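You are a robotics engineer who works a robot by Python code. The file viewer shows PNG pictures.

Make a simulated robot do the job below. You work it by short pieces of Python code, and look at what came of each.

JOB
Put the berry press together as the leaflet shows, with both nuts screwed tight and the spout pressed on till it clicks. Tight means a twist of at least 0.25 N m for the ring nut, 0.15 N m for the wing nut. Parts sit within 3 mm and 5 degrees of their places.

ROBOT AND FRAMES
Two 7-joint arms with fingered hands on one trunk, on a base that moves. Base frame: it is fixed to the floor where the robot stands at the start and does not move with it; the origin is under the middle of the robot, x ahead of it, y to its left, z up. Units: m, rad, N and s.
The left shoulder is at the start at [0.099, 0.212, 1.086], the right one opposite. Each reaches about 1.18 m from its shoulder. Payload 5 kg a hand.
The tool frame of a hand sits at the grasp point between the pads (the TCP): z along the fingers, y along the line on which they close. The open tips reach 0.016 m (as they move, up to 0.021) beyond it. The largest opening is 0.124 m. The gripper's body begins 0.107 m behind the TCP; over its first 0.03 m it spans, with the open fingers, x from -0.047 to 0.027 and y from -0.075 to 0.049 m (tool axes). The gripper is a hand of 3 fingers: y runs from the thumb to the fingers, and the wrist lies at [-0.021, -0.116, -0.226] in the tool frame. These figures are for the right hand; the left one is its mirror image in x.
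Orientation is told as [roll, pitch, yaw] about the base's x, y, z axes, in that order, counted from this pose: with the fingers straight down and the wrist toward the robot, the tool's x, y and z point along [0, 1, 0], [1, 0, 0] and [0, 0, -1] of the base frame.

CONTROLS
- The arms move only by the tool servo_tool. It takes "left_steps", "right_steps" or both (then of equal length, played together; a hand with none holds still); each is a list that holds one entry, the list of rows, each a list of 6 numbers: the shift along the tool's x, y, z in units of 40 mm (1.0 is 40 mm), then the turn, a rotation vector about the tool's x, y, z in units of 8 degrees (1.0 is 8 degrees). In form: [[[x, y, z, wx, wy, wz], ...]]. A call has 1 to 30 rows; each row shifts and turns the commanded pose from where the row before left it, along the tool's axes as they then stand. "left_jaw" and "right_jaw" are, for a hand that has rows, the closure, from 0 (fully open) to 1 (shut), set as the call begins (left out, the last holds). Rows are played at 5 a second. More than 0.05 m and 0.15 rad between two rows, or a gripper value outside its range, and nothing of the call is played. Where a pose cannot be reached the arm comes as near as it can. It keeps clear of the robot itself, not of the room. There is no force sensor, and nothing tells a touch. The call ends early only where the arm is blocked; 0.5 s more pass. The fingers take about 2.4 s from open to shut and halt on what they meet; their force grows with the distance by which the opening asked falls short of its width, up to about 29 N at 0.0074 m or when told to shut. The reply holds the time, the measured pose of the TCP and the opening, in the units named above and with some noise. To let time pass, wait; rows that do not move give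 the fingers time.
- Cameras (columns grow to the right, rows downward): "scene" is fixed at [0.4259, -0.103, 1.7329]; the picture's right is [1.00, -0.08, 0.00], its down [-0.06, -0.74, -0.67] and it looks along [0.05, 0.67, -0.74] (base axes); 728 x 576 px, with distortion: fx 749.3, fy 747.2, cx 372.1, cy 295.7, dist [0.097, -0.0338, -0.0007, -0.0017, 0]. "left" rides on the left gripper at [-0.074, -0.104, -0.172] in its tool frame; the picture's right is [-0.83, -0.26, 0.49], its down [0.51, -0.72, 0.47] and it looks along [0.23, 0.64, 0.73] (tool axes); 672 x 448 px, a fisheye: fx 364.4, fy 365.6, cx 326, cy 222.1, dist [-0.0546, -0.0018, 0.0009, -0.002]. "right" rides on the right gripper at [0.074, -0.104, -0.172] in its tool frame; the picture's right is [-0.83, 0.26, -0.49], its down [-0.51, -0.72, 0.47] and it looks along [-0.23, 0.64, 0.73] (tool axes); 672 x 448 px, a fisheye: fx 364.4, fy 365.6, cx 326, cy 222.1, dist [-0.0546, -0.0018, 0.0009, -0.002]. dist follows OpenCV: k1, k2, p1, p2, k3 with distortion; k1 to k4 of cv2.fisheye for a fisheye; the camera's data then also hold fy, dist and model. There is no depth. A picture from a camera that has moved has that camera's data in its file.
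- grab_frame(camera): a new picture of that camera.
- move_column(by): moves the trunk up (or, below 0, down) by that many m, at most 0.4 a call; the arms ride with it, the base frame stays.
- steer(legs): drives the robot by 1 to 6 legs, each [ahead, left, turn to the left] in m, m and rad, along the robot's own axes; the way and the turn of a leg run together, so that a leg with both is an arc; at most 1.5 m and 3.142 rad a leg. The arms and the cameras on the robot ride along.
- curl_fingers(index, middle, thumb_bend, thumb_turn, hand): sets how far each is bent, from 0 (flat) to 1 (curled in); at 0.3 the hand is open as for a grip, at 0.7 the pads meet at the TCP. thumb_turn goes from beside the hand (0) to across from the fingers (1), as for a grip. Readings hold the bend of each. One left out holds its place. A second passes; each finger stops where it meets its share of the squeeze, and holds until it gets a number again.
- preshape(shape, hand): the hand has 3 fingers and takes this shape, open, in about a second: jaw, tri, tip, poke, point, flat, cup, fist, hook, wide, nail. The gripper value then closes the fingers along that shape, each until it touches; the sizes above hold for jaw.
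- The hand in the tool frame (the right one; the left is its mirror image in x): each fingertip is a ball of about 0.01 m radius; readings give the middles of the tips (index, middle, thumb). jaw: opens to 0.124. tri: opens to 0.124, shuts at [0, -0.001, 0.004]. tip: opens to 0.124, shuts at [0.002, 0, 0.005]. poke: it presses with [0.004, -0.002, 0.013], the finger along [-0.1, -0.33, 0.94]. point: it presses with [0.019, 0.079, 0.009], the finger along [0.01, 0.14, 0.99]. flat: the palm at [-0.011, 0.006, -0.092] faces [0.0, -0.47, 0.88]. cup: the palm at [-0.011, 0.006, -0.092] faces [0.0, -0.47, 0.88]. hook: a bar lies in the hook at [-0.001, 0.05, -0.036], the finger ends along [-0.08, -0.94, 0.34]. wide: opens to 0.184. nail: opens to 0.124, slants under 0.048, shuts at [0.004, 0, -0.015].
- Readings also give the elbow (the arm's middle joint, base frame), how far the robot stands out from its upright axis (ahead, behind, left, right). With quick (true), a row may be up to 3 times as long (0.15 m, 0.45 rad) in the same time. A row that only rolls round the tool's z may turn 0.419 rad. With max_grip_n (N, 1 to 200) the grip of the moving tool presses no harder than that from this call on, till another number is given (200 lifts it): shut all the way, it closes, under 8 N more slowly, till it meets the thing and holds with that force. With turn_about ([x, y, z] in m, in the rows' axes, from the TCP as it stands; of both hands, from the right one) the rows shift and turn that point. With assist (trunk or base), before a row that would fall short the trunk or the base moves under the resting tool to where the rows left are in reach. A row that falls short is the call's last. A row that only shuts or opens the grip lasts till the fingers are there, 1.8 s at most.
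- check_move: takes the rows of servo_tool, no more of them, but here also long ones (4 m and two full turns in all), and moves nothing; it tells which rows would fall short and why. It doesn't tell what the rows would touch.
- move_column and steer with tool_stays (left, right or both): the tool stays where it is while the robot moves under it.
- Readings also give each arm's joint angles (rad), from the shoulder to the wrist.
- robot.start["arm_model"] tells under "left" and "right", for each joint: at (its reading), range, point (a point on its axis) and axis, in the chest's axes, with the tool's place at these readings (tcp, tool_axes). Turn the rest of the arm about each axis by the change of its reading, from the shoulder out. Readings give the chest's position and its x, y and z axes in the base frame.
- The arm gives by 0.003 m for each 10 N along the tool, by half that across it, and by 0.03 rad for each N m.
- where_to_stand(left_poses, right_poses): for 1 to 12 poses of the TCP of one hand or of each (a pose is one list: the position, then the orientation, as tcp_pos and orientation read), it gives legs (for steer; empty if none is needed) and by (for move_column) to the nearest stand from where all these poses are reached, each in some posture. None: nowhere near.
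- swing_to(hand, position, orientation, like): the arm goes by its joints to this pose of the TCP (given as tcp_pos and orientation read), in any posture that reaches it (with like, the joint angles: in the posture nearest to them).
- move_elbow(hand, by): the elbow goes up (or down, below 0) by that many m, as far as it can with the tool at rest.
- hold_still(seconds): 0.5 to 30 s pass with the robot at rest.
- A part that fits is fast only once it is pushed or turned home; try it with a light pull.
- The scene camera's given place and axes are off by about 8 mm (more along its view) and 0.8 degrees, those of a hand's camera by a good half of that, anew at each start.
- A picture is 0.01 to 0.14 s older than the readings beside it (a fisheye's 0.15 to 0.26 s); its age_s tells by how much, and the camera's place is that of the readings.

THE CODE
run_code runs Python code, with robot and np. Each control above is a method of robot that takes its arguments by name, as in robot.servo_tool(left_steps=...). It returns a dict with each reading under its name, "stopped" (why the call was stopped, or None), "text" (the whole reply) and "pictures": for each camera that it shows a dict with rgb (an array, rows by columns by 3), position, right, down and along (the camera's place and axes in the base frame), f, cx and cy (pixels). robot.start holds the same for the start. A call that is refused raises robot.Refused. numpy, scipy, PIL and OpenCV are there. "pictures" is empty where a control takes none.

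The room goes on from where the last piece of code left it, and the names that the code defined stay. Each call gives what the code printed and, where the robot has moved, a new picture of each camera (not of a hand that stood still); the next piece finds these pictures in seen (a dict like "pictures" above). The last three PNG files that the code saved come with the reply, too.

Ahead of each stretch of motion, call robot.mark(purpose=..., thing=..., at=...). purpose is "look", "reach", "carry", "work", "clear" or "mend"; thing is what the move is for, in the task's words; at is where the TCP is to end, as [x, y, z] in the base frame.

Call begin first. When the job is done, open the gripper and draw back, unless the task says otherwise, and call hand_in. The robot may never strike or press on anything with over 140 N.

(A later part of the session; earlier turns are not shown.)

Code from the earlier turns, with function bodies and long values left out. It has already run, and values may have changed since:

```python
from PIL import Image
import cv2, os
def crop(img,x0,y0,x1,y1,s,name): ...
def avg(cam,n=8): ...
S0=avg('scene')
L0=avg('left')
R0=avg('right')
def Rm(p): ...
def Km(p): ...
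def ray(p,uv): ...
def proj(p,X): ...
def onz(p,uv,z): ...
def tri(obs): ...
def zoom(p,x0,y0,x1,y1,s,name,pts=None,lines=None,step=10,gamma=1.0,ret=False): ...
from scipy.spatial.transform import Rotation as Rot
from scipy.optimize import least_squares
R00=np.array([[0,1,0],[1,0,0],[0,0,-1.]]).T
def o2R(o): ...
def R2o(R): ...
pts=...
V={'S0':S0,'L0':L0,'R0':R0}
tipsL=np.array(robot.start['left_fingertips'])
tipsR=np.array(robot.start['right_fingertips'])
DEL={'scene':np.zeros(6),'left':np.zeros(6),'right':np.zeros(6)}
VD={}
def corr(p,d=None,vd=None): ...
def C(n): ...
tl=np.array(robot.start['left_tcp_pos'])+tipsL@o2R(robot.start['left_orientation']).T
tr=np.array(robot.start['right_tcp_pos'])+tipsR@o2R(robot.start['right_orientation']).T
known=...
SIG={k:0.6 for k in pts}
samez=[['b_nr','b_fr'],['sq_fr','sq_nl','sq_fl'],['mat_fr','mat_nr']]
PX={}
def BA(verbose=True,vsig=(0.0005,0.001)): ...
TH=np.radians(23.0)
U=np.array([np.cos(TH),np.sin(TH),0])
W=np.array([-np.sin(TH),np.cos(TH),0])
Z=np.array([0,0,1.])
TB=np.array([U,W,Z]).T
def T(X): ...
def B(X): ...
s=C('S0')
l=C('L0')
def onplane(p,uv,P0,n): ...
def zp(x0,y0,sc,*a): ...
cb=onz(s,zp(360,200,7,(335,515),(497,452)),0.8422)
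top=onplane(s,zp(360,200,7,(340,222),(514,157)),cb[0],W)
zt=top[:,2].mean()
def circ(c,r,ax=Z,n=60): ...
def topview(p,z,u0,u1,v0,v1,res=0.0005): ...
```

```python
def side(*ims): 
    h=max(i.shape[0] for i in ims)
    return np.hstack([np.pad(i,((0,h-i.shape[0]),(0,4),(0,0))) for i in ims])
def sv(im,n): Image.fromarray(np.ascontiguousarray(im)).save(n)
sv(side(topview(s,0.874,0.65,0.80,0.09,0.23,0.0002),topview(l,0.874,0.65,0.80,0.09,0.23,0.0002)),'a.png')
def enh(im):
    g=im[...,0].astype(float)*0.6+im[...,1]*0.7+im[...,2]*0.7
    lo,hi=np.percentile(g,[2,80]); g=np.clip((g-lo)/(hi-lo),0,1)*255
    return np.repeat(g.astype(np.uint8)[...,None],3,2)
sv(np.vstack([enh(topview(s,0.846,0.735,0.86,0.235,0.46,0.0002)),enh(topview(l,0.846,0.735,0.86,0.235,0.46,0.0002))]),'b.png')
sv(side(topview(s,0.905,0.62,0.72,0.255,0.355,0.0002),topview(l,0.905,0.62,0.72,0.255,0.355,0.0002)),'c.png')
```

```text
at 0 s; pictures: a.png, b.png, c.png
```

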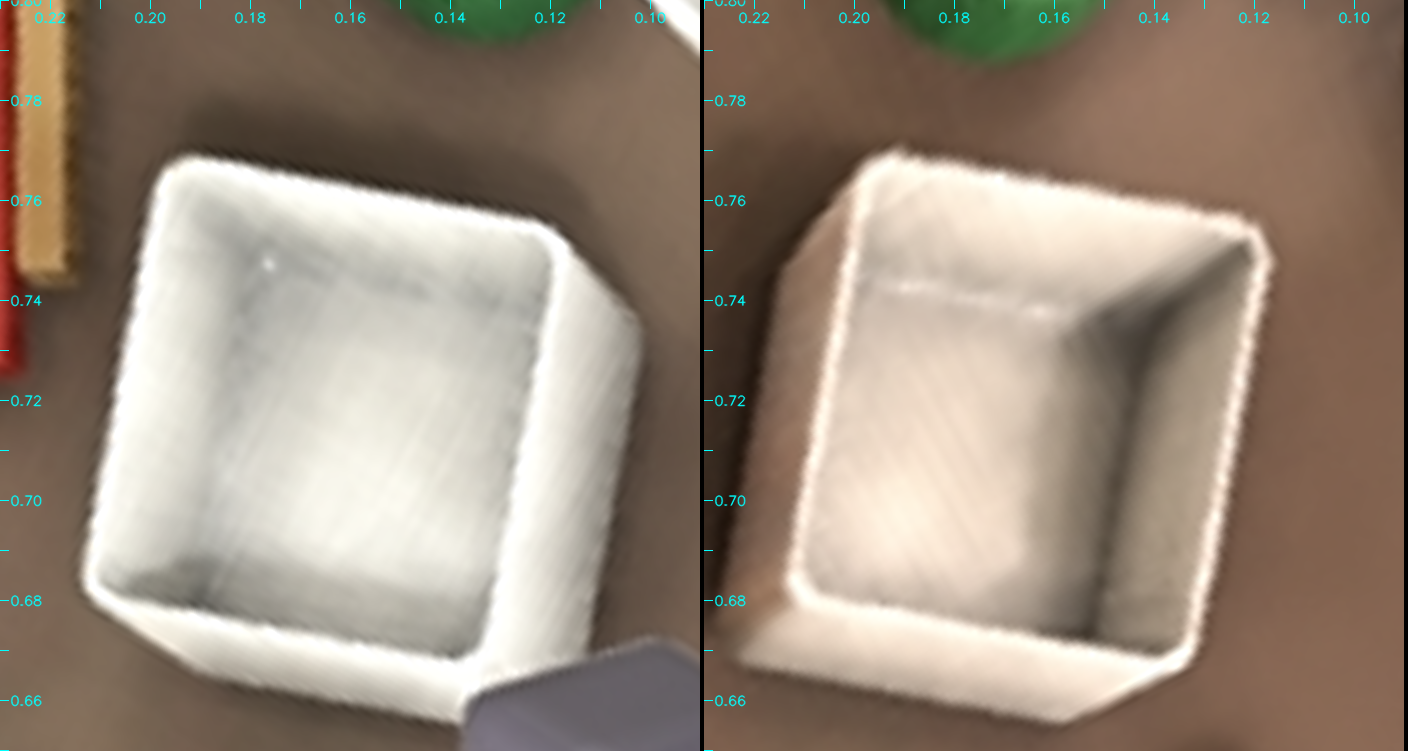

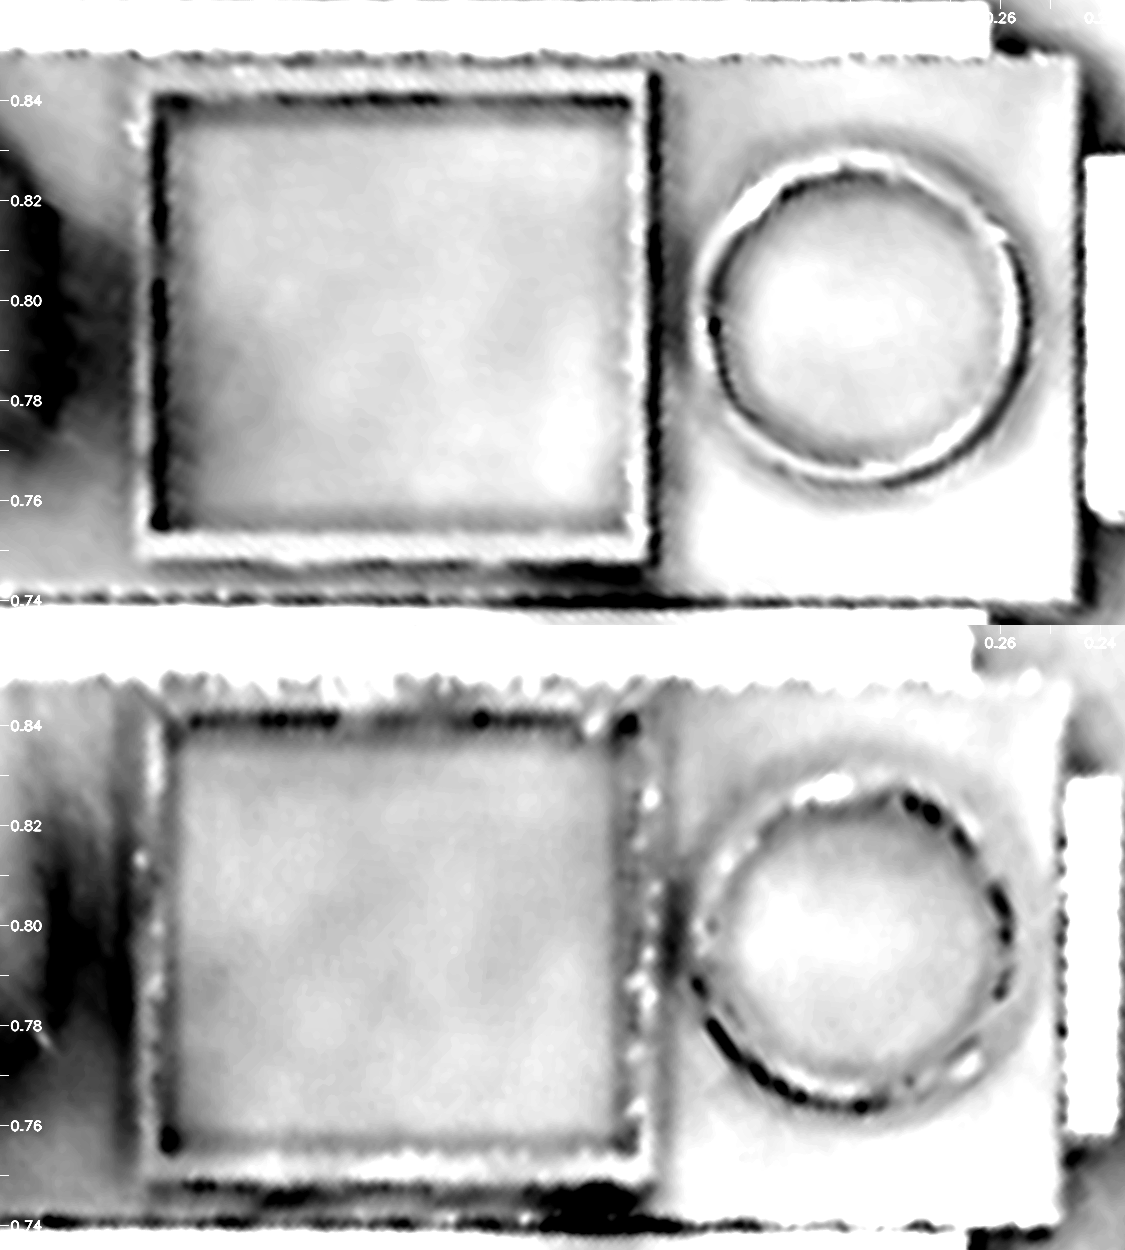

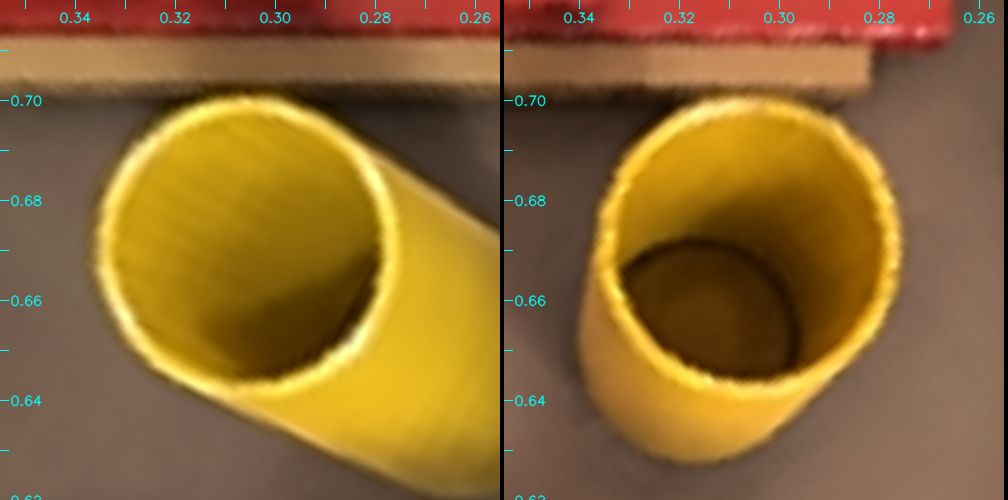

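```python
sv(topview(s,0.828,0.1,1.5,-0.2,1.4,0.0013),'a.png')
sv(topview(s,0.0,-0.4,1.2,0.0,2.8,0.002),'b.png')
zoom(S0,100,0,560,240,3,'c.png')
# leaflet plane
for nm,a,b in [('num3',(651.5,189),(252,77.5)),('num7',(612,240),(288,116.5)),('num8',(661.5,287),(335,70.5)),('hopdot',(619,370.5),(405,116))]:
    X,e=tri([(s,a),(l,b)]); print(nm,T(X).round(3),e)
print(T(onz(s,[(437,87),(452,100),(728,15),(203,205)],0.828)).round(3))
print(T(onz(s,[(185,62),(212,50),(83,441),(250,400)],0.0)).round(3))
```

```text
num3 [1.042 0.263 1.048] [array([-0.7,  2.9]), array([-2.5, -0.7])]
num7 [1.003 0.267 0.974] [array([ 0.3, -0.9]), array([0.9, 0.3])]
num8 [1.001 0.165 0.974] [array([ 0.2, -0.5]), array([0.4, 0.2])]
hopdot [0.937 0.134 0.862] [array([ 0.1, -0.1]), array([0.1, 0. ])]
[[1.101 0.901 0.828]
 [1.105 0.846 0.828]
 [1.816 0.816 0.828]
 [0.544 0.784 0.828]]
[[0.955 2.615 0.   ]
 [1.086 2.65  0.   ]
 [0.141 1.005 0.   ]
 [0.567 0.917 0.   ]]
at 0 s; pictures: a.png, b.png, c.png
```

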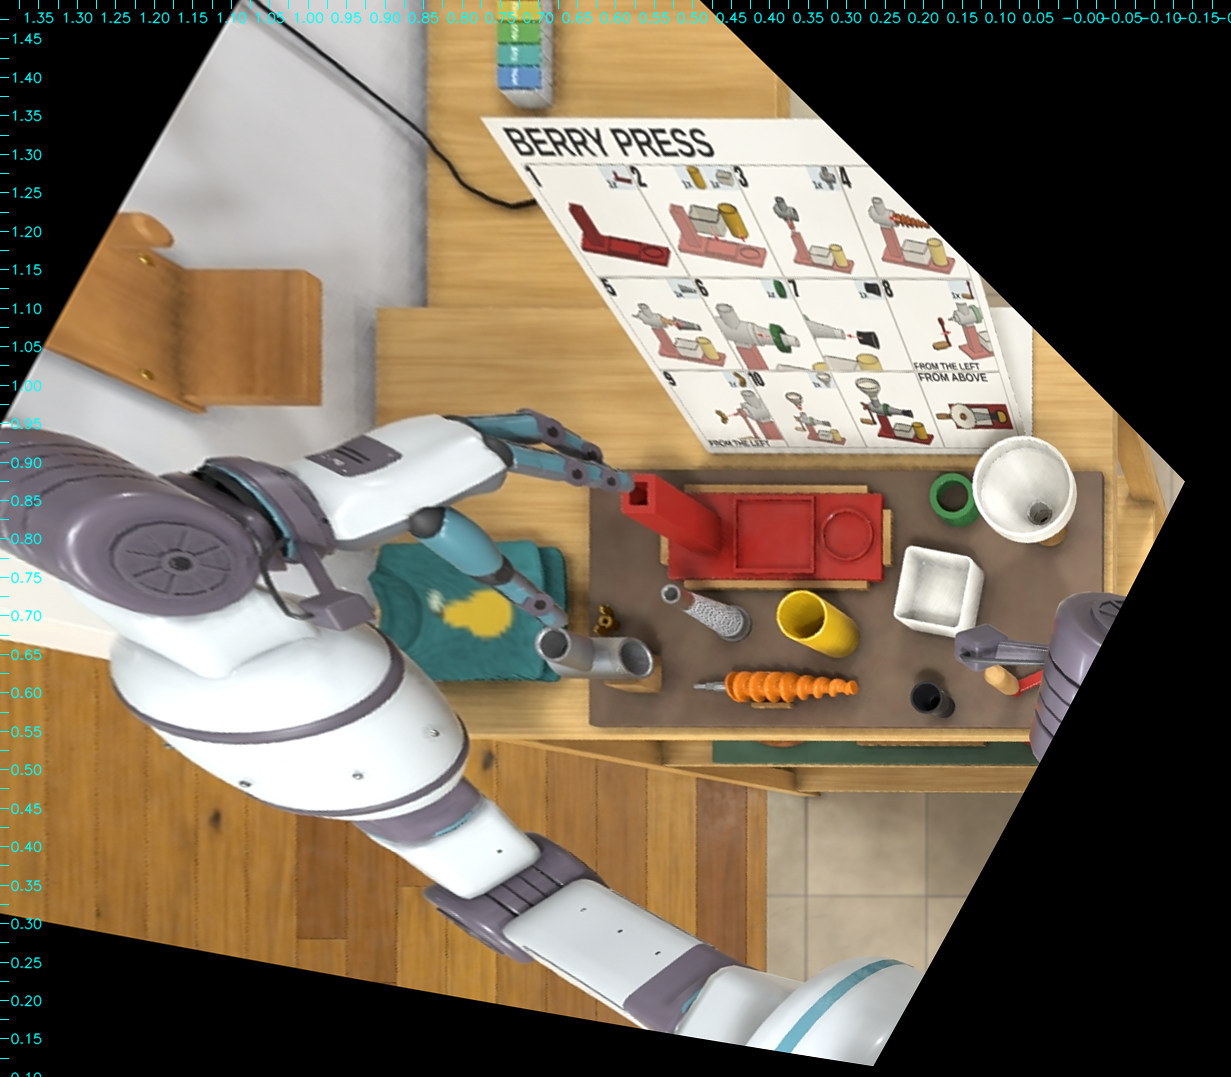

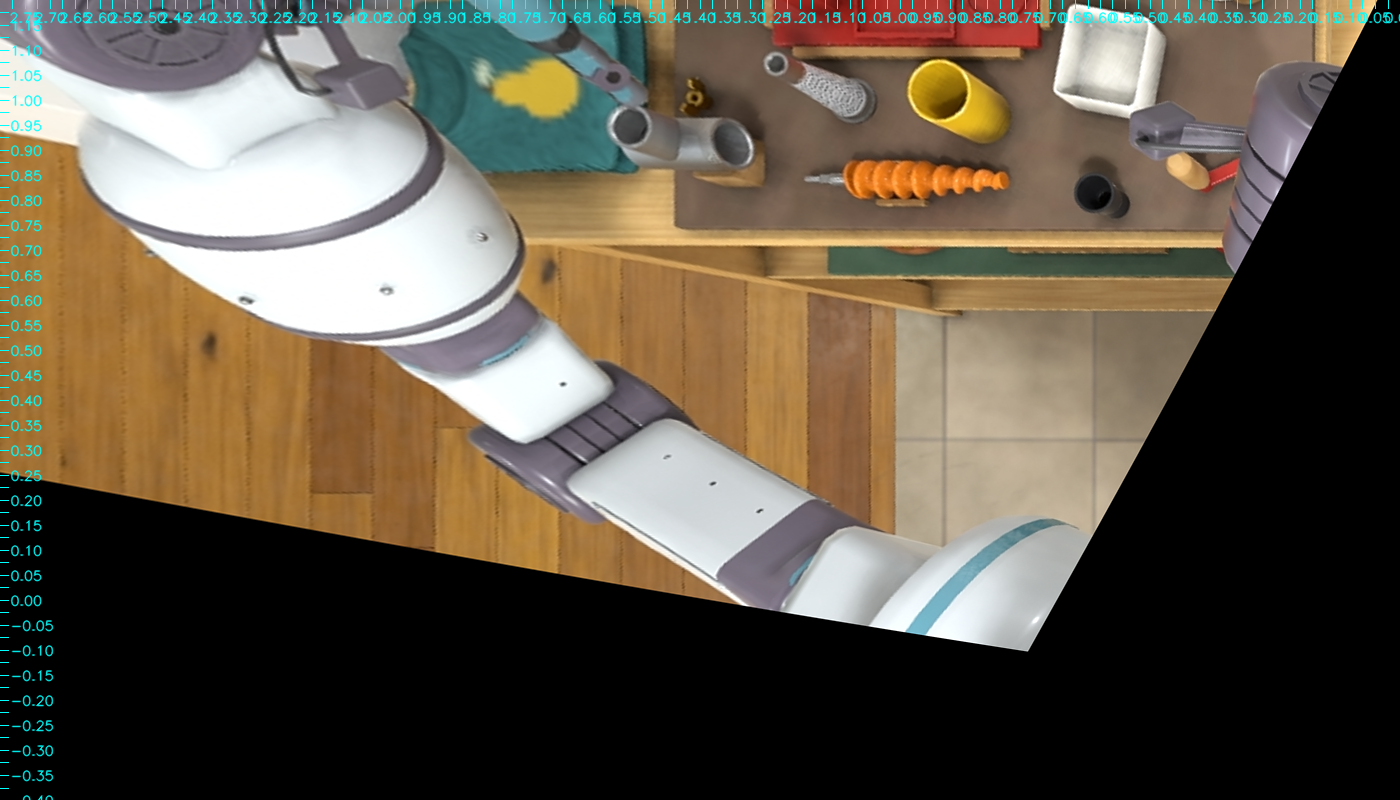

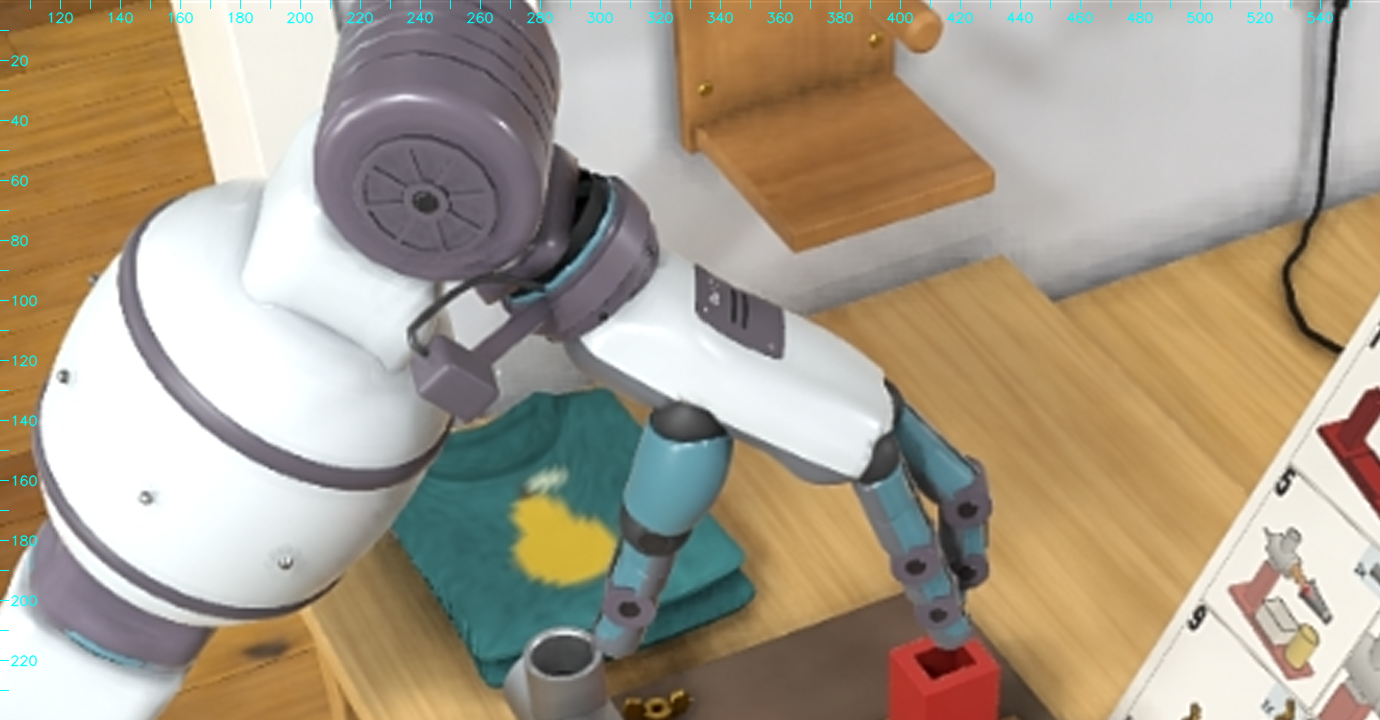

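```python
print('jamb',T(onplane(s,[(160,0),(172,60),(176,0),(190,58)],B([0,0.905,0]),W)).round(3))
print('shelf',T(onplane(s,[(331,44),(397,24),(328,50)],B([0,0.905,0]),W)).round(3))
AM=robot.start['arm_model']
def rv(a,t): return Rot.from_rotvec(np.array(a)/np.linalg.norm(a)*t).as_matrix()
def rodr(a,t):
    K=np.array([[0,-a[2],a[1]],[a[2],0,-a[0]],[-a[1],a[0],0]]); return np.eye(3)+np.sin(t)*K+(1-np.cos(t))*K@K
AX={h:np.array(AM[h]['axis'])/np.linalg.norm(AM[h]['axis'],axis=1,keepdims=True) for h in AM}
PT={h:np.array(AM[h]['point']) for h in AM}
def fk(h,q,ch):
    m=AM[h]; R=np.array(ch[1]); t=np.array(ch[0]); J=[];A=[]
    for i in range(7):
        J.append(R@PT[h][i]+t); A.append(R@AX[h][i])
        Ri=rodr(AX[h][i],q[i]-m['at'][i]); t=t+R@(PT[h][i]-Ri@PT[h][i]); R=R@Ri
    return R@np.array(m['tcp'])+t, R@np.array(m['tool_axes']).T, np.array(J), np.array(A)
def chest(r): return (np.array(r['chest position']),np.array(r['chest axes']).T)
ST=robot.start
p,R,J,A=fk('left',ST['left_joint angles'],chest(ST)); print(p,J.round(3))
ln=[proj(s,np.linspace(J[i],J[i+1],5)) for i in range(6)]
d=(J[5]-J[3])/np.linalg.norm(J[5]-J[3])
for c,r in [(J[5],0.05),(J[5]-d*0.16,0.08),(J[3],0.06)]:
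    ln.append(proj(s,circ(c,r,c-s['position'])))
zoom(S0,0,0,450,576,2,'a.png',lines=ln,step=50)
```

```text
jamb [[0.58  0.905 1.143]
 [0.576 0.905 1.041]
 [0.605 0.905 1.137]
 [0.606 0.905 1.036]]
shelf [[0.867 0.905 0.99 ]
 [1.006 0.905 0.992]
 [0.86  0.905 0.98 ]]
[0.46261569 0.6305898  1.07706009] [[0.099 0.128 1.087]
 [0.099 0.212 1.087]
 [0.087 0.346 1.038]
 [0.081 0.671 0.949]
 [0.171 0.689 1.062]
 [0.347 0.652 1.303]
 [0.38  0.652 1.259]]
at 0 s; pictures: a.png
```

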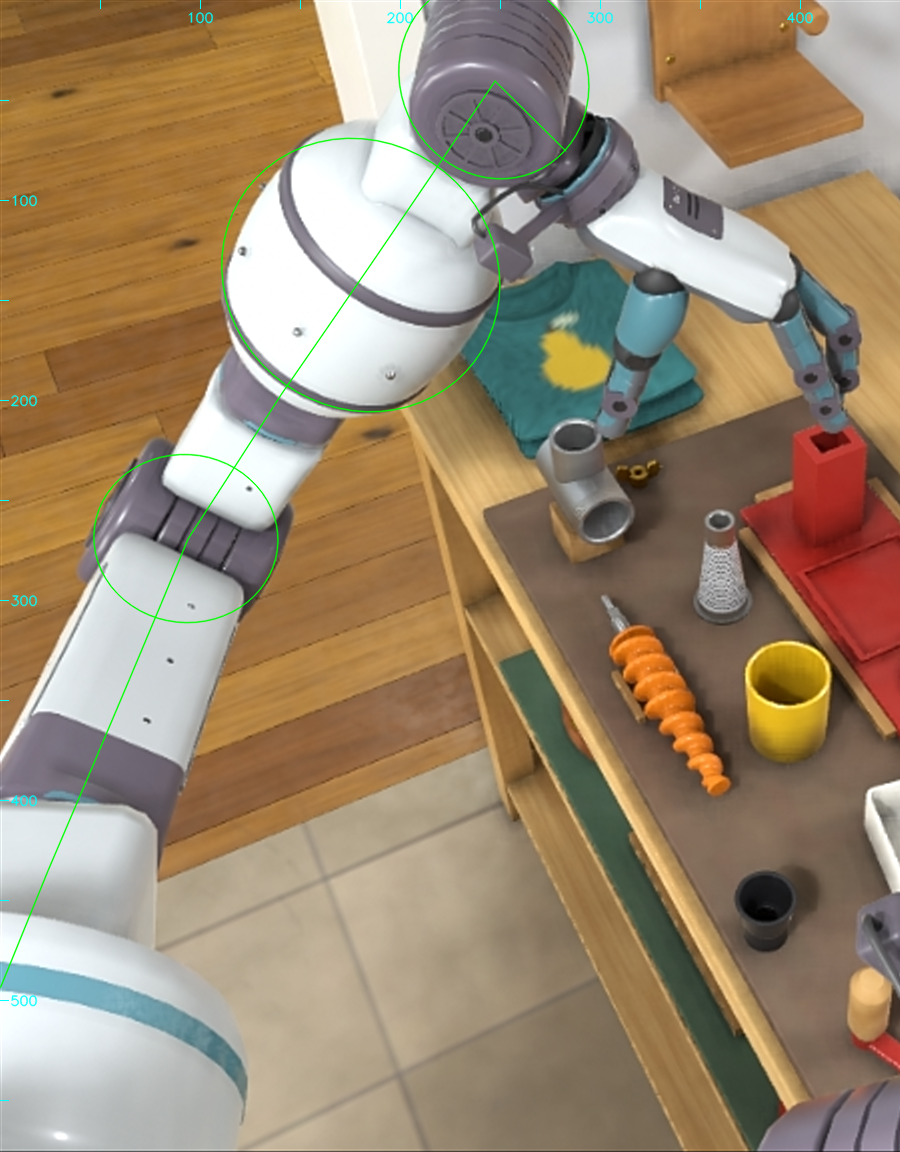

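```python
ZM=0.8305
blk=T(onz(s,zp(235,170,8,(415,888),(612,822),(332,755)),ZM)); print('block',blk.round(4))
print('block top',T(onplane(s,zp(235,170,8,(318,655),(392,775)),B(blk[0]),U)).round(4))
uc=(blk[0,0]+blk[1,0])/2; vc=(blk[0,1]+blk[2,1])/2; print(uc,vc)
print('inlet by u',T(onplane(s,zp(235,170,8,(418,383)),B([uc,vc,0]),U)).round(4),'by v',T(onplane(s,zp(235,170,8,(418,383)),B([uc,vc,0]),W)).round(4))
print('mouth by u',T(onplane(s,zp(235,170,8,(548,718)),B([uc,vc,0]),U)).round(4))
print('wing',T(onz(s,zp(235,170,8,(672,527),(585,510),(745,485)),ZM+0.011)).round(4))
print('shaft tip',T(onz(s,zp(235,170,8,(535,1022)),0.853)).round(4))
sv(np.vstack([topview(s,0.853,0.56,0.64,0.26,0.49,0.0002),topview(l,0.853,0.56,0.64,0.26,0.49,0.0002)]),'a.png')
def rev(p,c,ax,prof):
    # circles + silhouette of a body of revolution; prof [(h,r)]
    ax=np.array(ax,float); c=np.array(c,float)
    out=[proj(p,circ(c+ax*h,r,ax)) for h,r in prof]
    return out
ln=rev(s,B([0.6868,0.4414,ZM]),Z,[(0,0.0225),(0.0977,0.011),(0.078,0.011),(0.003,0.019)])+rev(s,B([0.5807,0.1712,ZM]),Z,[(0,0.014),(0.0473,0.0185)])+rev(s,B([0.8423,0.1512,ZM]),Z,[(0,0.029),(0.0205,0.029),(0.0205,0.0195)])
ln2=rev(l,B([0.6868,0.4414,ZM]),Z,[(0,0.0225),(0.0977,0.011),(0.078,0.011),(0.003,0.019)])+rev(l,B([0.5807,0.1712,ZM]),Z,[(0,0.014),(0.0473,0.0185)])+rev(l,B([0.8423,0.1512,ZM]),Z,[(0,0.029),(0.0205,0.029),(0.0205,0.0195)])
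sv(np.vstack([side(*[zoom(s,x,y,x+66,y+66,7,0,lines=ln,ret=True) for x,y in [(330,250),(350,420),(520,365)]]),side(*[zoom(l,x,y,x+66,y+66,7,0,lines=ln2,ret=True) for x,y in [(348,350),(570,210),(415,120)]])]),'b.png')
```

```text
block [[0.6015 0.5406 0.8305]
 [0.6445 0.5383 0.8305]
 [0.6013 0.5832 0.8305]]
block top [[0.6015 0.5826 0.8606]
 [0.6015 0.5447 0.8602]]
0.6230278821479739 0.5619002512112451
inlet by u [[0.623  0.5602 0.9448]] by v [[0.6236 0.5619 0.9432]]
mouth by u [[0.623  0.5089 0.8988]]
wing [[0.6881 0.6007 0.8415]
 [0.674  0.6142 0.8415]
 [0.7074 0.605  0.8415]]
shaft tip [[0.6017 0.477  0.853 ]]
at 0 s; pictures: a.png, b.png
```

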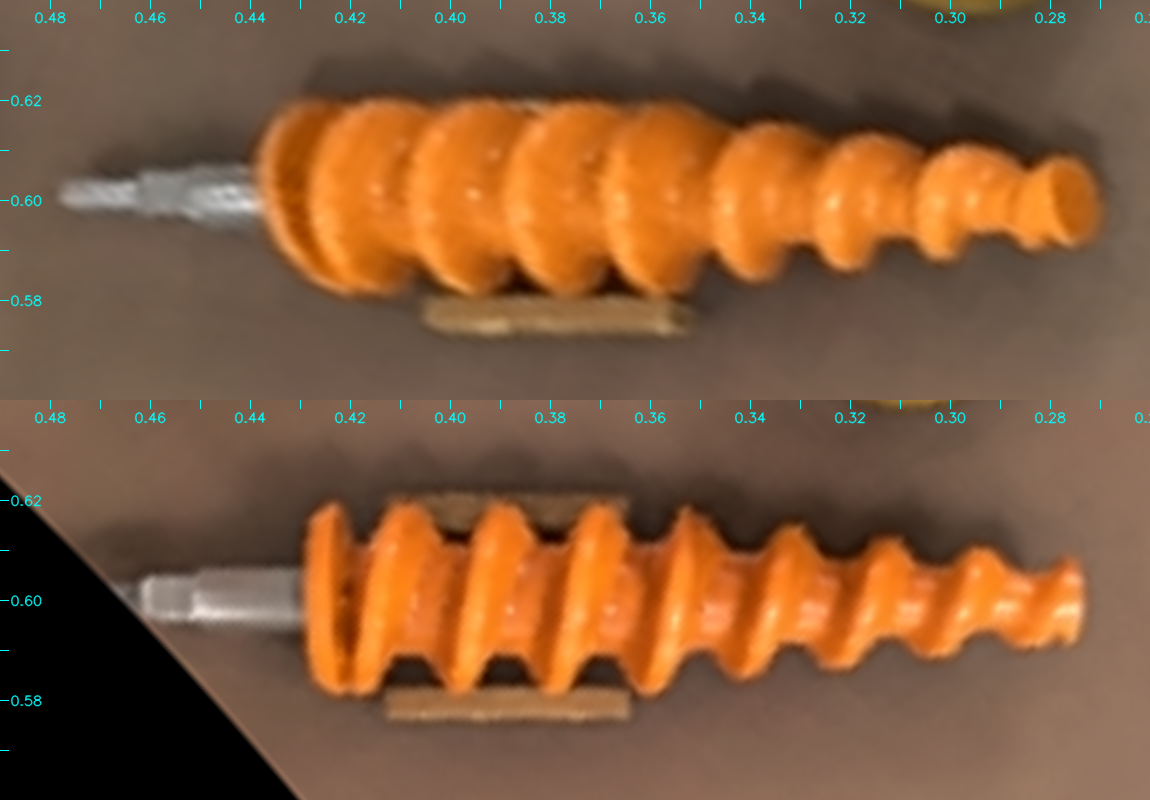

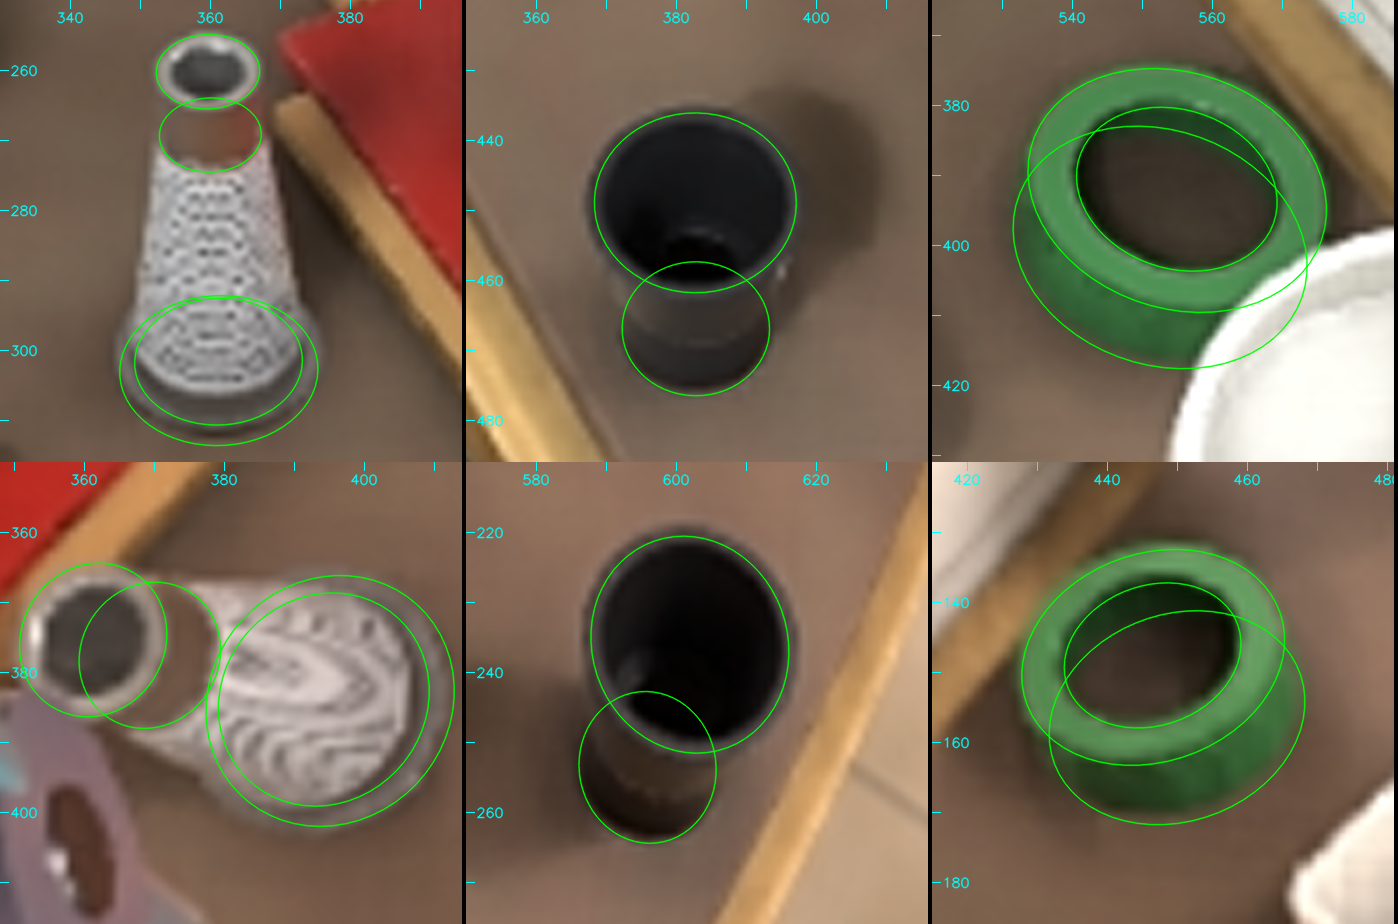

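```python
D=np.radians
def Rx(a): return rodr([1,0,0],D(a))
def Ry(a): return rodr([0,1,0],D(a))
def Rz(a): return rodr([0,0,1],D(a))
RNG=np.array(AM['left']['range'])
def ik(h,p,R,ch,q0,iters=60,center=0.0):
    q=np.array(q0,float); mid=RNG.mean(1); half=(RNG[:,1]-RNG[:,0])/2
    for it in range(iters):
        pp,RR,J,A=fk(h,q,ch)
        e=np.r_[p-pp,0.3*Rot.from_matrix(R@RR.T).as_rotvec()]
        Jm=np.vstack([np.cross(A,pp-J).T,0.3*A.T])
        Ji=Jm.T@np.linalg.inv(Jm@Jm.T+1e-4*np.eye(6))
        dq=Ji@e
        if center and it<iters-8:
            g=-((q-mid)/half)**5/half
            dq+=center*(np.eye(7)-Ji@Jm)@g
        n=np.abs(dq).max()
        if n>0.3: dq*=0.3/n
        q=np.clip(q+dq,RNG[:,0],RNG[:,1])
        if n<1e-4 and not center: break
    pp,RR,J,A=fk(h,q,ch)
    err=np.linalg.norm(p-pp)+0.3*np.linalg.norm(Rot.from_matrix(R@RR.T).as_rotvec())
    return q,err,J
def chest_at(u,v,hd,z=1.099,pit=36.15,x=0.083):
    Rb=Rz(hd); return (np.array([u,v,0])+Rb@[x,0,z],Rb@Ry(pit))   # table frame
KR=[('tray',(0.717,0.165,0.862),Rz(79.5)),('trayP',(0.797,0.381,0.872),Rz(0)),('aug',(0.60,0.32,0.853),Rz(0)),('augP',(0.797,0.385,0.97),Rz(0)),
 ('sieve',(0.687,0.441,0.915),Rx(-20)),('sieveP',(0.797,0.335,0.97),Rx(70)),('ring',(0.842,0.151,0.845),Rx(-15)),
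 ('r0',(0.797,0.41,0.97),Ry(0)@Rx(70)),('r60',(0.797,0.41,0.97),Ry(60)@Rx(70)),('r120',(0.797,0.41,0.97),Ry(120)@Rx(70)),('spout',(0.581,0.171,0.865),Rx(-20)),('spoutP',(0.797,0.28,0.97),Rx(70)),
 ('hop',(0.814,0.035,0.915),Rz(45)),('hopP',(0.797,0.47,1.08),Rz(45))]
KL=[('hous',(0.623,0.561,0.93),Rz(0)),('housP',(0.797,0.47,1.0),Rz(0)),('crank',(0.601,0.0775,0.89),Rz(25)@Rx(15)),('crank2',(0.601,0.0775,0.89),Rz(-45)),('crankP',(0.797,0.57,0.885),Rx(-60)),('wing',(0.688,0.60,0.85),Rz(0)),
 ('w0',(0.797,0.545,0.97),Rx(-90)),('w60',(0.797,0.545,0.97),Ry(60)@Rx(-90)),('w120',(0.797,0.545,0.97),Ry(120)@Rx(-90)),('w180',(0.797,0.545,0.97),Ry(180)@Rx(-90))]
def test(ch,verbose=False):
    out=[]
    for h,K in (('right',KR),('left',KL)):
        q=np.array(ST[h+'_joint angles']) if h=='left' else np.array([1.0,0.8,0.3,1.5,0.5,-1.2,0.3])
        for n,p,R in K:
            q,e,J=ik(h,np.array(p),R@R00,ch,q,center=0.3,iters=50)
            m=np.minimum(q-RNG[:,0],RNG[:,1]-q).min()
            out.append('%s:%s'%(n,'X' if e>0.003 else '%.2f'%m))
            if verbose: print(n,q.round(2),round(e,3),J[3].round(2))
    return ' '.join(out)
for st in [(0,0,-23),(0.05,0.2,0),(0.1,0.35,0),(0.05,0.35,0)]:
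    for z,pit in [(1.099,36),(1.28,25)]:
        print(st,z,test(chest_at(*st,z=z,pit=pit)))
test(chest_at(0.1,0.35,0,1.28,25),True)
```

```text
(0, 0, -23) 1.099 tray:0.24 trayP:X aug:X augP:X sieve:X sieveP:0.16 ring:X r0:0.01 r60:X r120:X spout:X spoutP:X hop:X hopP:X hous:0.48 housP:0.56 crank:0.05 crank2:0.02 crankP:0.57 wing:0.67 w0:0.53 w60:0.35 w120:X w180:X
(0, 0, -23) 1.28 tray:0.24 trayP:X aug:X augP:X sieve:X sieveP:0.14 ring:X r0:X r60:X r120:X spout:X spoutP:X hop:X hopP:X hous:0.50 housP:0.65 crank:0.01 crank2:0.09 crankP:X wing:0.58 w0:X w60:X w120:X w180:X
(0.05, 0.2, 0) 1.099 tray:0.55 trayP:0.41 aug:0.25 augP:0.45 sieve:0.27 sieveP:0.49 ring:0.44 r0:0.55 r60:0.79 r120:0.54 spout:0.10 spoutP:0.46 hop:0.64 hopP:0.52 hous:0.11 housP:0.42 crank:X crank2:X crankP:0.09 wing:0.29 w0:X w60:0.23 w120:0.11 w180:X
(0.05, 0.2, 0) 1.28 tray:0.62 trayP:0.36 aug:0.17 augP:0.47 sieve:0.28 sieveP:0.62 ring:0.56 r0:0.68 r60:0.79 r120:0.55 spout:0.20 spoutP:0.60 hop:X hopP:X hous:0.14 housP:0.46 crank:0.27 crank2:0.30 crankP:0.55 wing:0.38 w0:0.68 w60:0.82 w120:0.29 w180:X
(0.1, 0.35, 0) 1.099 tray:0.43 trayP:0.39 aug:X augP:0.43 sieve:0.27 sieveP:0.32 ring:0.44 r0:0.33 r60:0.61 r120:0.49 spout:X spoutP:0.34 hop:0.59 hopP:0.61 hous:X housP:0.24 crank:X crank2:X crankP:0.46 wing:0.06 w0:0.47 w60:X w120:X w180:X
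(0.1, 0.35, 0) 1.28 tray:0.50 trayP:0.31 aug:0.06 augP:0.39 sieve:0.31 sieveP:0.46 ring:0.53 r0:0.47 r60:0.67 r120:0.55 spout:X spoutP:0.48 hop:X hopP:X hous:X housP:0.33 crank:0.08 crank2:0.45 crankP:0.62 wing:0.17 w0:0.67 w60:X w120:X w180:X
(0.05, 0.35, 0) 1.099 tray:0.56 trayP:0.42 aug:0.04 augP:0.46 sieve:0.28 sieveP:0.45 ring:0.52 r0:0.46 r60:0.75 r120:0.45 spout:X spoutP:0.47 hop:0.73 hopP:0.62 hous:0.03 housP:0.20 crank:X crank2:X crankP:0.35 wing:0.18 w0:0.39 w60:X w120:X w180:X
(0.05, 0.35, 0) 1.28 tray:0.63 trayP:0.38 aug:0.15 augP:0.46 sieve:0.32 sieveP:0.58 ring:0.66 r0:0.59 r60:0.82 r120:0.47 spout:0.05 spoutP:0.60 hop:0.16 hopP:X hous:0.05 housP:0.45 crank:0.12 crank2:0.54 crankP:0.53 wing:0.28 w0:0.78 w60:X w120:X w180:X
tray [ 0.92  0.89 -0.6   2.01  1.41 -1.28 -0.66] 0.0 [ 0.37 -0.22  1.  ]
trayP [ 1.14  0.39 -0.98  2.    0.27 -1.7   1.04] 0.0 [ 0.51 -0.02  0.94]
aug [ 1.05  0.65 -1.21  2.46  0.19 -1.83  1.33] 0.0 [ 0.44 -0.12  0.95]
augP [ 1.72  0.53 -1.43  2.06  0.71 -1.62  1.45] 0.0 [ 0.62 -0.07  1.15]
sieve [ 2.13  0.13 -1.99  2.07  0.99 -1.7   1.88] 0.0 [0.68 0.11 1.31]
sieveP [ 1.29  0.99 -1.27  2.05  0.46 -0.22  2.01] 0.0 [ 0.43 -0.24  1.09]
ring [ 1.72  0.84 -1.67  1.98  0.56 -1.37  1.24] 0.0 [ 0.53 -0.2   1.17]
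r0 [ 1.11  0.79 -1.05  2.05  0.56 -0.41  1.78] 0.0 [ 0.44 -0.18  1.  ]
r60 [ 1.42  0.74 -1.18  1.84  1.62 -0.92  1.84] 0.0 [ 0.52 -0.16  1.08]
r120 [ 1.42  0.56 -1.13  1.43  2.24 -1.46  2.18] 0.0 [ 0.56 -0.09  1.05]
spout [ 1.67  0.88 -1.86  2.51  0.38 -1.87  1.57] 0.033 [ 0.51 -0.21  1.15]
spoutP [ 1.32  1.09 -1.3   2.04  0.71 -0.11  1.79] 0.0 [ 0.4  -0.27  1.12]
hop [ 2.55  1.06 -2.57  1.89 -1.29  0.37  2.88] 0.007 [ 0.43 -0.27  1.38]
hopP [ 1.12 -0.22 -0.36  1.94 -2.84  2.01  3.  ] 0.004 [0.52 0.26 0.93]
hous [ 0.86  1.09 -0.7   2.51  0.54 -1.56  1.14] 0.051 [0.32 0.98 1.06]
housP [ 1.58  0.84 -1.18  2.19  0.76 -1.56  1.21] 0.0 [0.52 0.9  1.14]
crank [ 2.07 -0.32 -1.95  1.69  1.34 -1.82  2.36] 0.0 [0.65 0.38 1.29]
crank2 [ 1.8   0.14 -1.76  2.07  0.66 -1.26  1.3 ] 0.0 [0.67 0.59 1.17]
crankP [ 1.77  1.24 -1.95  1.88  0.58  0.16  1.88] 0.0 [0.38 1.   1.21]
wing [ 1.63  1.23 -1.7   2.35  0.48 -1.14  1.4 ] 0.0 [0.38 1.   1.2 ]
w0 [ 1.53  1.22 -1.71  1.84  0.83  0.54  1.9 ] 0.0 [0.38 1.   1.18]
w60 [ 2.59  0.98 -2.57  1.96  0.61  0.44  3.  ] 0.324 [0.45 0.95 1.4 ]
w120 [ 2.76  0.65 -2.57  1.93  0.58  1.09  3.  ] 0.928 [0.51 0.84 1.52]
w180 [ 2.41  0.52 -2.57  1.8   0.89  1.87  3.  ] 1.103 [0.6  0.78 1.41]
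at 0 s; pictures: none, as the robot has not moved
```

```python
LAST=dict(ST)
def upd(r,show=True):
    for k,v in r.items():
        if k!='pictures': LAST[k]=v
    if r.get('stopped'): print('STOPPED:',r['stopped'])
    return r
def pose(h,r=None):
    r=LAST if r is None else r
    return T(r[h+'_tcp_pos']), TB.T@o2R(r[h+'_orientation'])
def show(h):
    p,R=pose(h); print(h,'t=',LAST['clock'],'p',p.round(4),'rpy',np.degrees(Rot.from_matrix(R@R00.T).as_euler('xyz')).round(2),'w',LAST[h+'_gripper_width'],'q',np.round(LAST[h+'_joint angles'],2),'elb',T(LAST[h+'_elbow']).round(2))
robot.mark(purpose='reach',thing='berry press parts',at=list(ST['right_tcp_pos']))
r=upd(robot.move_column(by=0.18,tool_stays='both')); print(r['text'])
r=upd(robot.steer(legs=[[-0.05,0.245,0.401]],tool_stays='both')); print(r['text'])
show('left');show('right')
```

```text
clock: 3.4
left_tcp_pos: [0.4618, 0.6302, 1.0749]
left_orientation: [0.0, 0.002, 0.0]
left_gripper_width: 0.1235
left_shape: jaw
left_bend: [0.3, 0.3, 0.3, 0.97]
left_fingertips: [[-0.0091, 0.071, 0.0038], [0.0164, 0.0699, 0.0051], [0.0003, -0.072, 0.0017]]
left_joint angles: [0.192, 0.93, 0.927, 2.096, 1.203, -1.702, -0.012]
left_elbow: [0.0225, 0.6133, 1.0011]
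right_tcp_pos: [0.6007, 0.0369, 1.1369]
right_orientation: [-0.001, 0.002, -0.001]
right_gripper_width: 0.1234
right_shape: jaw
right_bend: [0.3, 0.3, 0.3, 0.97]
right_fingertips: [[0.0086, 0.0712, 0.0037], [-0.0152, 0.0716, 0.0049], [-0.0002, -0.0724, 0.0024]]
right_joint angles: [2.011, 0.513, -1.326, 2.189, 1.054, -1.801, 1.545]
right_elbow: [0.4994, -0.4146, 1.267]
trunk travel left (down, up): [-0.455, 0.108]
robot x, y, heading: [0.0016, 0.0019, -0.0]
stands out: [0.696, 0.26, 0.722, 0.497]
chest position: [0.0484, 0.0, 1.2695]
chest axes: [[0.9047, 0.0, -0.4261], [0.0, 1.0, 0.0], [0.4261, 0.0, 0.9047]]
clock: 11.8
left_tcp_pos: [0.4625, 0.6253, 1.0767]
left_orientation: [0.0, 0.001, 0.0]
left_gripper_width: 0.1236
left_shape: jaw
left_bend: [0.3, 0.3, 0.3, 0.97]
left_fingertips: [[-0.0091, 0.071, 0.0038], [0.0164, 0.0699, 0.0051], [0.0003, -0.072, 0.0017]]
left_joint angles: [1.302, 0.717, -0.578, 2.133, 0.935, -1.676, 0.522]
left_elbow: [0.0456, 0.8394, 1.0407]
right_tcp_pos: [0.598, 0.0319, 1.137]
right_orientation: [0.001, -0.002, -0.003]
right_gripper_width: 0.1234
right_shape: jaw
right_bend: [0.3, 0.3, 0.3, 0.97]
right_fingertips: [[0.0086, 0.0712, 0.0037], [-0.0152, 0.0716, 0.0049], [-0.0002, -0.0724, 0.0024]]
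right_joint angles: [1.892, 1.552, -1.194, 2.279, 1.157, -1.48, 1.11]
right_elbow: [0.2709, -0.3688, 1.2718]
trunk travel left (down, up): [-0.455, 0.108]
robot x, y, heading: [-0.1006, 0.2286, 0.394]
stands out: [0.77, 0.26, 0.605, 0.771]
chest position: [-0.054, 0.2454, 1.271]
chest axes: [[0.8353, 0.3495, -0.4245], [-0.3859, 0.9225, 0.0001], [0.3917, 0.1637, 0.9054]]
left t= 11.8 p [0.6701 0.3949 1.0767] rpy [ -0.     0.06 -23.  ] w 0.1236 q [ 1.3   0.72 -0.58  2.13  0.94 -1.68  0.52] elb [0.37 0.75 1.04]
right t= 11.8 p [ 0.5629 -0.2043  1.137 ] rpy [  0.06  -0.11 -23.17] w 0.1234 q [ 1.89  1.55 -1.19  2.28  1.16 -1.48  1.11] elb [ 0.11 -0.45  1.27]
at 12 s; pictures: scene, right, left
```

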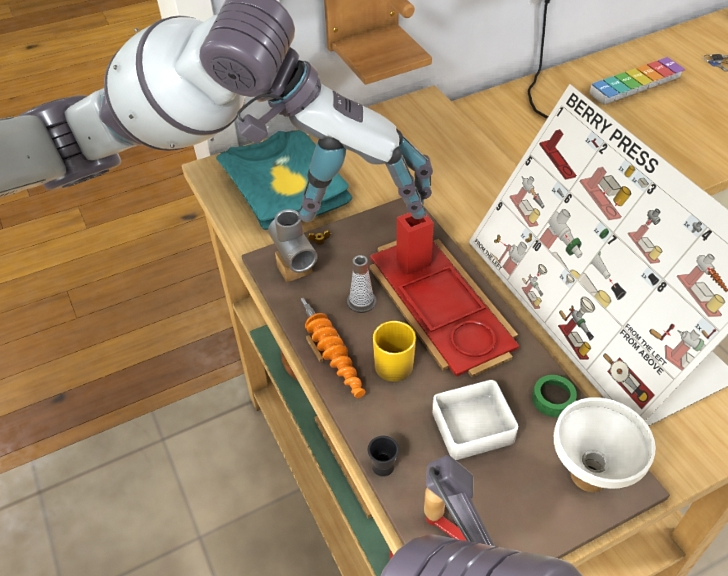

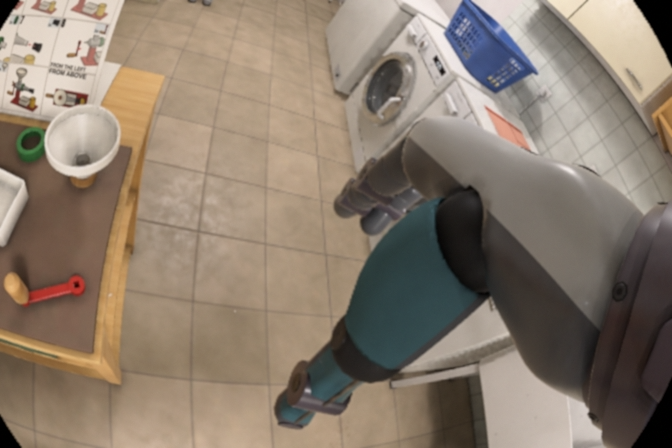

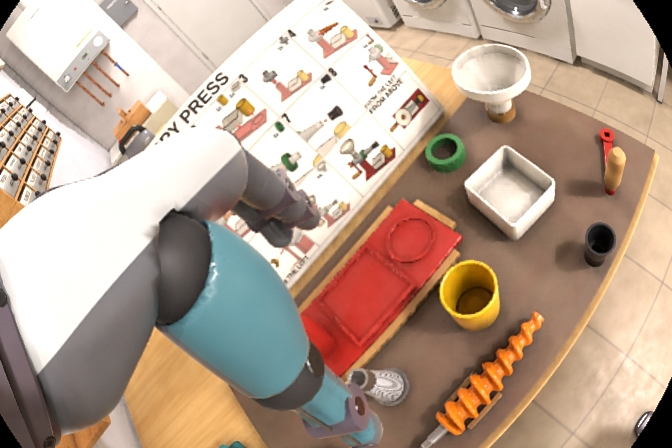

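```python
from scipy.spatial.transform import Slerp
CMD={h:pose(h) for h in ('left','right')}
def ang(Ra,Rb): return np.linalg.norm(Rot.from_matrix(Ra.T@Rb).as_rotvec())
def plan(start,wps,v=0.04,w=0.125,rnd=0.03,vend=None,n=None,ease=True):
    # poses (table frame) along way points, corners rounded, eased at both ends
    Ps=[start]+[(np.array(p,float),R) for p,R in wps]
    pp=[];qq=[];tt=[]
    dense=[];cost=[]
    vs=v if isinstance(v,(list,tuple)) else [v]*(len(Ps)-1)
    for (a,Ra),(b,Rb),vv in zip(Ps[:-1],Ps[1:],vs):
        L=max(np.linalg.norm(b-a),ang(Ra,Rb)*0.2,1e-6); m=max(2,int(L/0.001))
        rvv=Rot.from_matrix(Ra.T@Rb).as_rotvec()
        for t in np.arange(1,m+1)/m:
            dense.append(np.r_[a+(b-a)*t,(Rot.from_matrix(Ra)*Rot.from_rotvec(rvv*t)).as_quat(),vv])
    dense=np.array([np.r_[start[0],Rot.from_matrix(start[1]).as_quat(),vs[0]]]+dense)
    for i in range(1,len(dense)):
        if dense[i,3:7]@dense[i-1,3:7]<0: dense[i,3:7]*=-1
    k=int(rnd/0.001); N=len(dense)
    if k>0 and len(wps)>1:
        cs=np.vstack([np.zeros(8),np.cumsum(dense,0)]); o=dense.copy()
        for i in range(N):
            kk=min(k,i,N-1-i); o[i]=(cs[i+kk+1]-cs[i-kk])/(2*kk+1)
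        dense=o
    Q=Rot.from_quat(dense[:,3:7])
    dp=np.linalg.norm(np.diff(dense[:,:3],axis=0),axis=1); dr=(Q[:-1].inv()*Q[1:]).magnitude()
    tau=np.r_[0,np.cumsum(np.maximum(dp/dense[1:,7],dr/w)+1e-9)]; Tt=tau[-1]
    if n is None: n=int(np.ceil(Tt+(1.5 if ease and Tt>1.5 else 0)-1e-6)); n=max(n,1)
    wt=np.ones(n)
    if ease and n>=3: wt[0]=0.5; wt[-1]=0.3; wt[-2]=0.7
    sN=np.cumsum(wt)/wt.sum()*Tt
    pos=np.array([np.interp(sN,tau,dense[:,j]) for j in range(3)]).T
    Rs=Slerp(tau,Q)(np.clip(sN,0,Tt)).as_matrix()
    return list(zip(pos,Rs))
def rows(start,poses):
    out=[];p,R=start
    for q,S in poses:
        out.append([float(x) for x in np.r_[R.T@(q-p)/0.04,Rot.from_matrix(R.T@S).as_rotvec()/D(8)]]); p,R=q,S
    return out
def play(left=None,right=None,check=False,**kw):
    L={h:x for h,x in (('left',left),('right',right)) if x is not None}
    n=max(len(x) for x in L.values())
    L={h:list(x)+[x[-1]]*(n-len(x)) for h,x in L.items()}
    if check:
        r=robot.check_move(**{h+'_steps':[rows(CMD[h],x)] for h,x in L.items()}); print(r['text']); return r
    for i in range(0,n,30):
        a={h+'_steps':[rows(CMD[h],x[i:i+30])] for h,x in L.items()}
        r=upd(robot.servo_tool(**a,**kw))
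        for h,x in L.items(): CMD[h]=x[i:i+30][-1]
        if r.get('stopped'):
            print(r['text'])
            for h in L: CMD[h]=pose(h)
            break
    for h in L:
        p,R=pose(h); show(h)
        print('   err mm',((p-CMD[h][0])*1000).round(1),'deg',np.degrees(Rot.from_matrix(R@CMD[h][1].T).as_rotvec()).round(2))
    return r
def mark(p,t,at): robot.mark(purpose=p,thing=t,at=[float(x) for x in B(at)])
pr=plan(CMD['right'],[((0.717,0.165,0.975),Rz(79.5)@R00)])
pl=plan(CMD['left'],[((0.623,0.561,1.03),R00)],n=len(pr))
print(len(pr))
play(left=pl,right=pr,check=True)
```

```text
16
every row is in reach
left fingertips at the last pose, as now bent (base frame): [[0.424, 0.779, 1.026], [0.414, 0.802, 1.025], [0.289, 0.732, 1.028]]
right fingertips at the last pose, as now bent (base frame): [[0.571, 0.5, 0.972], [0.595, 0.507, 0.971], [0.611, 0.363, 0.974]]
at 12 s; pictures: scene
```

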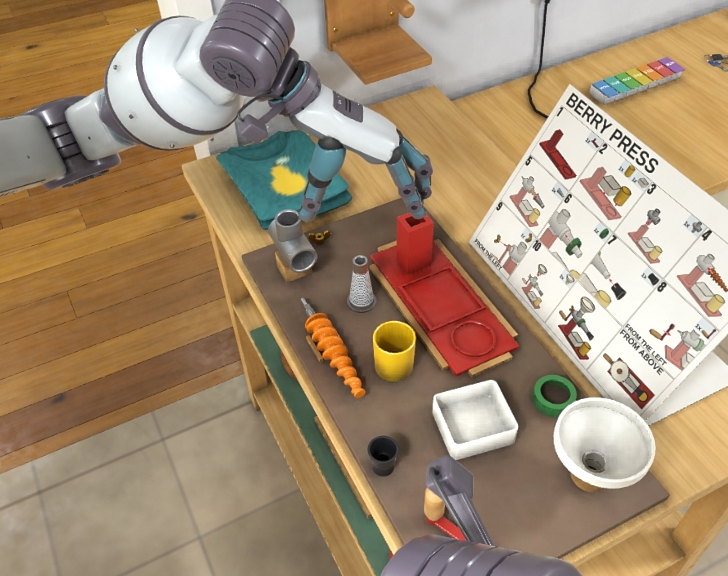

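```python
RD={}
def snap(tag,cams=('scene','left','right'),n=4):
    for c in cams:
        p=avg(c,n); p['cam']=c; nm=c[0].upper()+tag; V[nm]=p; RD[nm]=dict(LAST)
RD['S0']=RD['L0']=RD['R0']=dict(ST)
snap('1')
mark('reach','tray',(0.717,0.165,0.975))
play(left=pl,right=pr,right_jaw=0.12)
snap('2')
```

```text
left t= 15.5 p [0.6237 0.5607 1.029 ] rpy [-0.23  0.06  0.26] w 0.1236 q [ 0.97  1.04 -0.34  2.26  0.88 -1.59  0.76] elb [0.23 0.86 1.06]
   err mm [ 0.7 -0.3 -1. ] deg [-0.23  0.06  0.26]
right t= 15.5 p [0.7175 0.1664 0.9783] rpy [ 0.23  0.17 79.56] w 0.1079 q [ 1.74  0.77 -1.32  1.71  1.71 -1.09 -0.55] elb [ 0.42 -0.27  1.17]
   err mm [0.5 1.4 3.3] deg [-0.13  0.26  0.06]
at 15 s; pictures: scene, right, left
```

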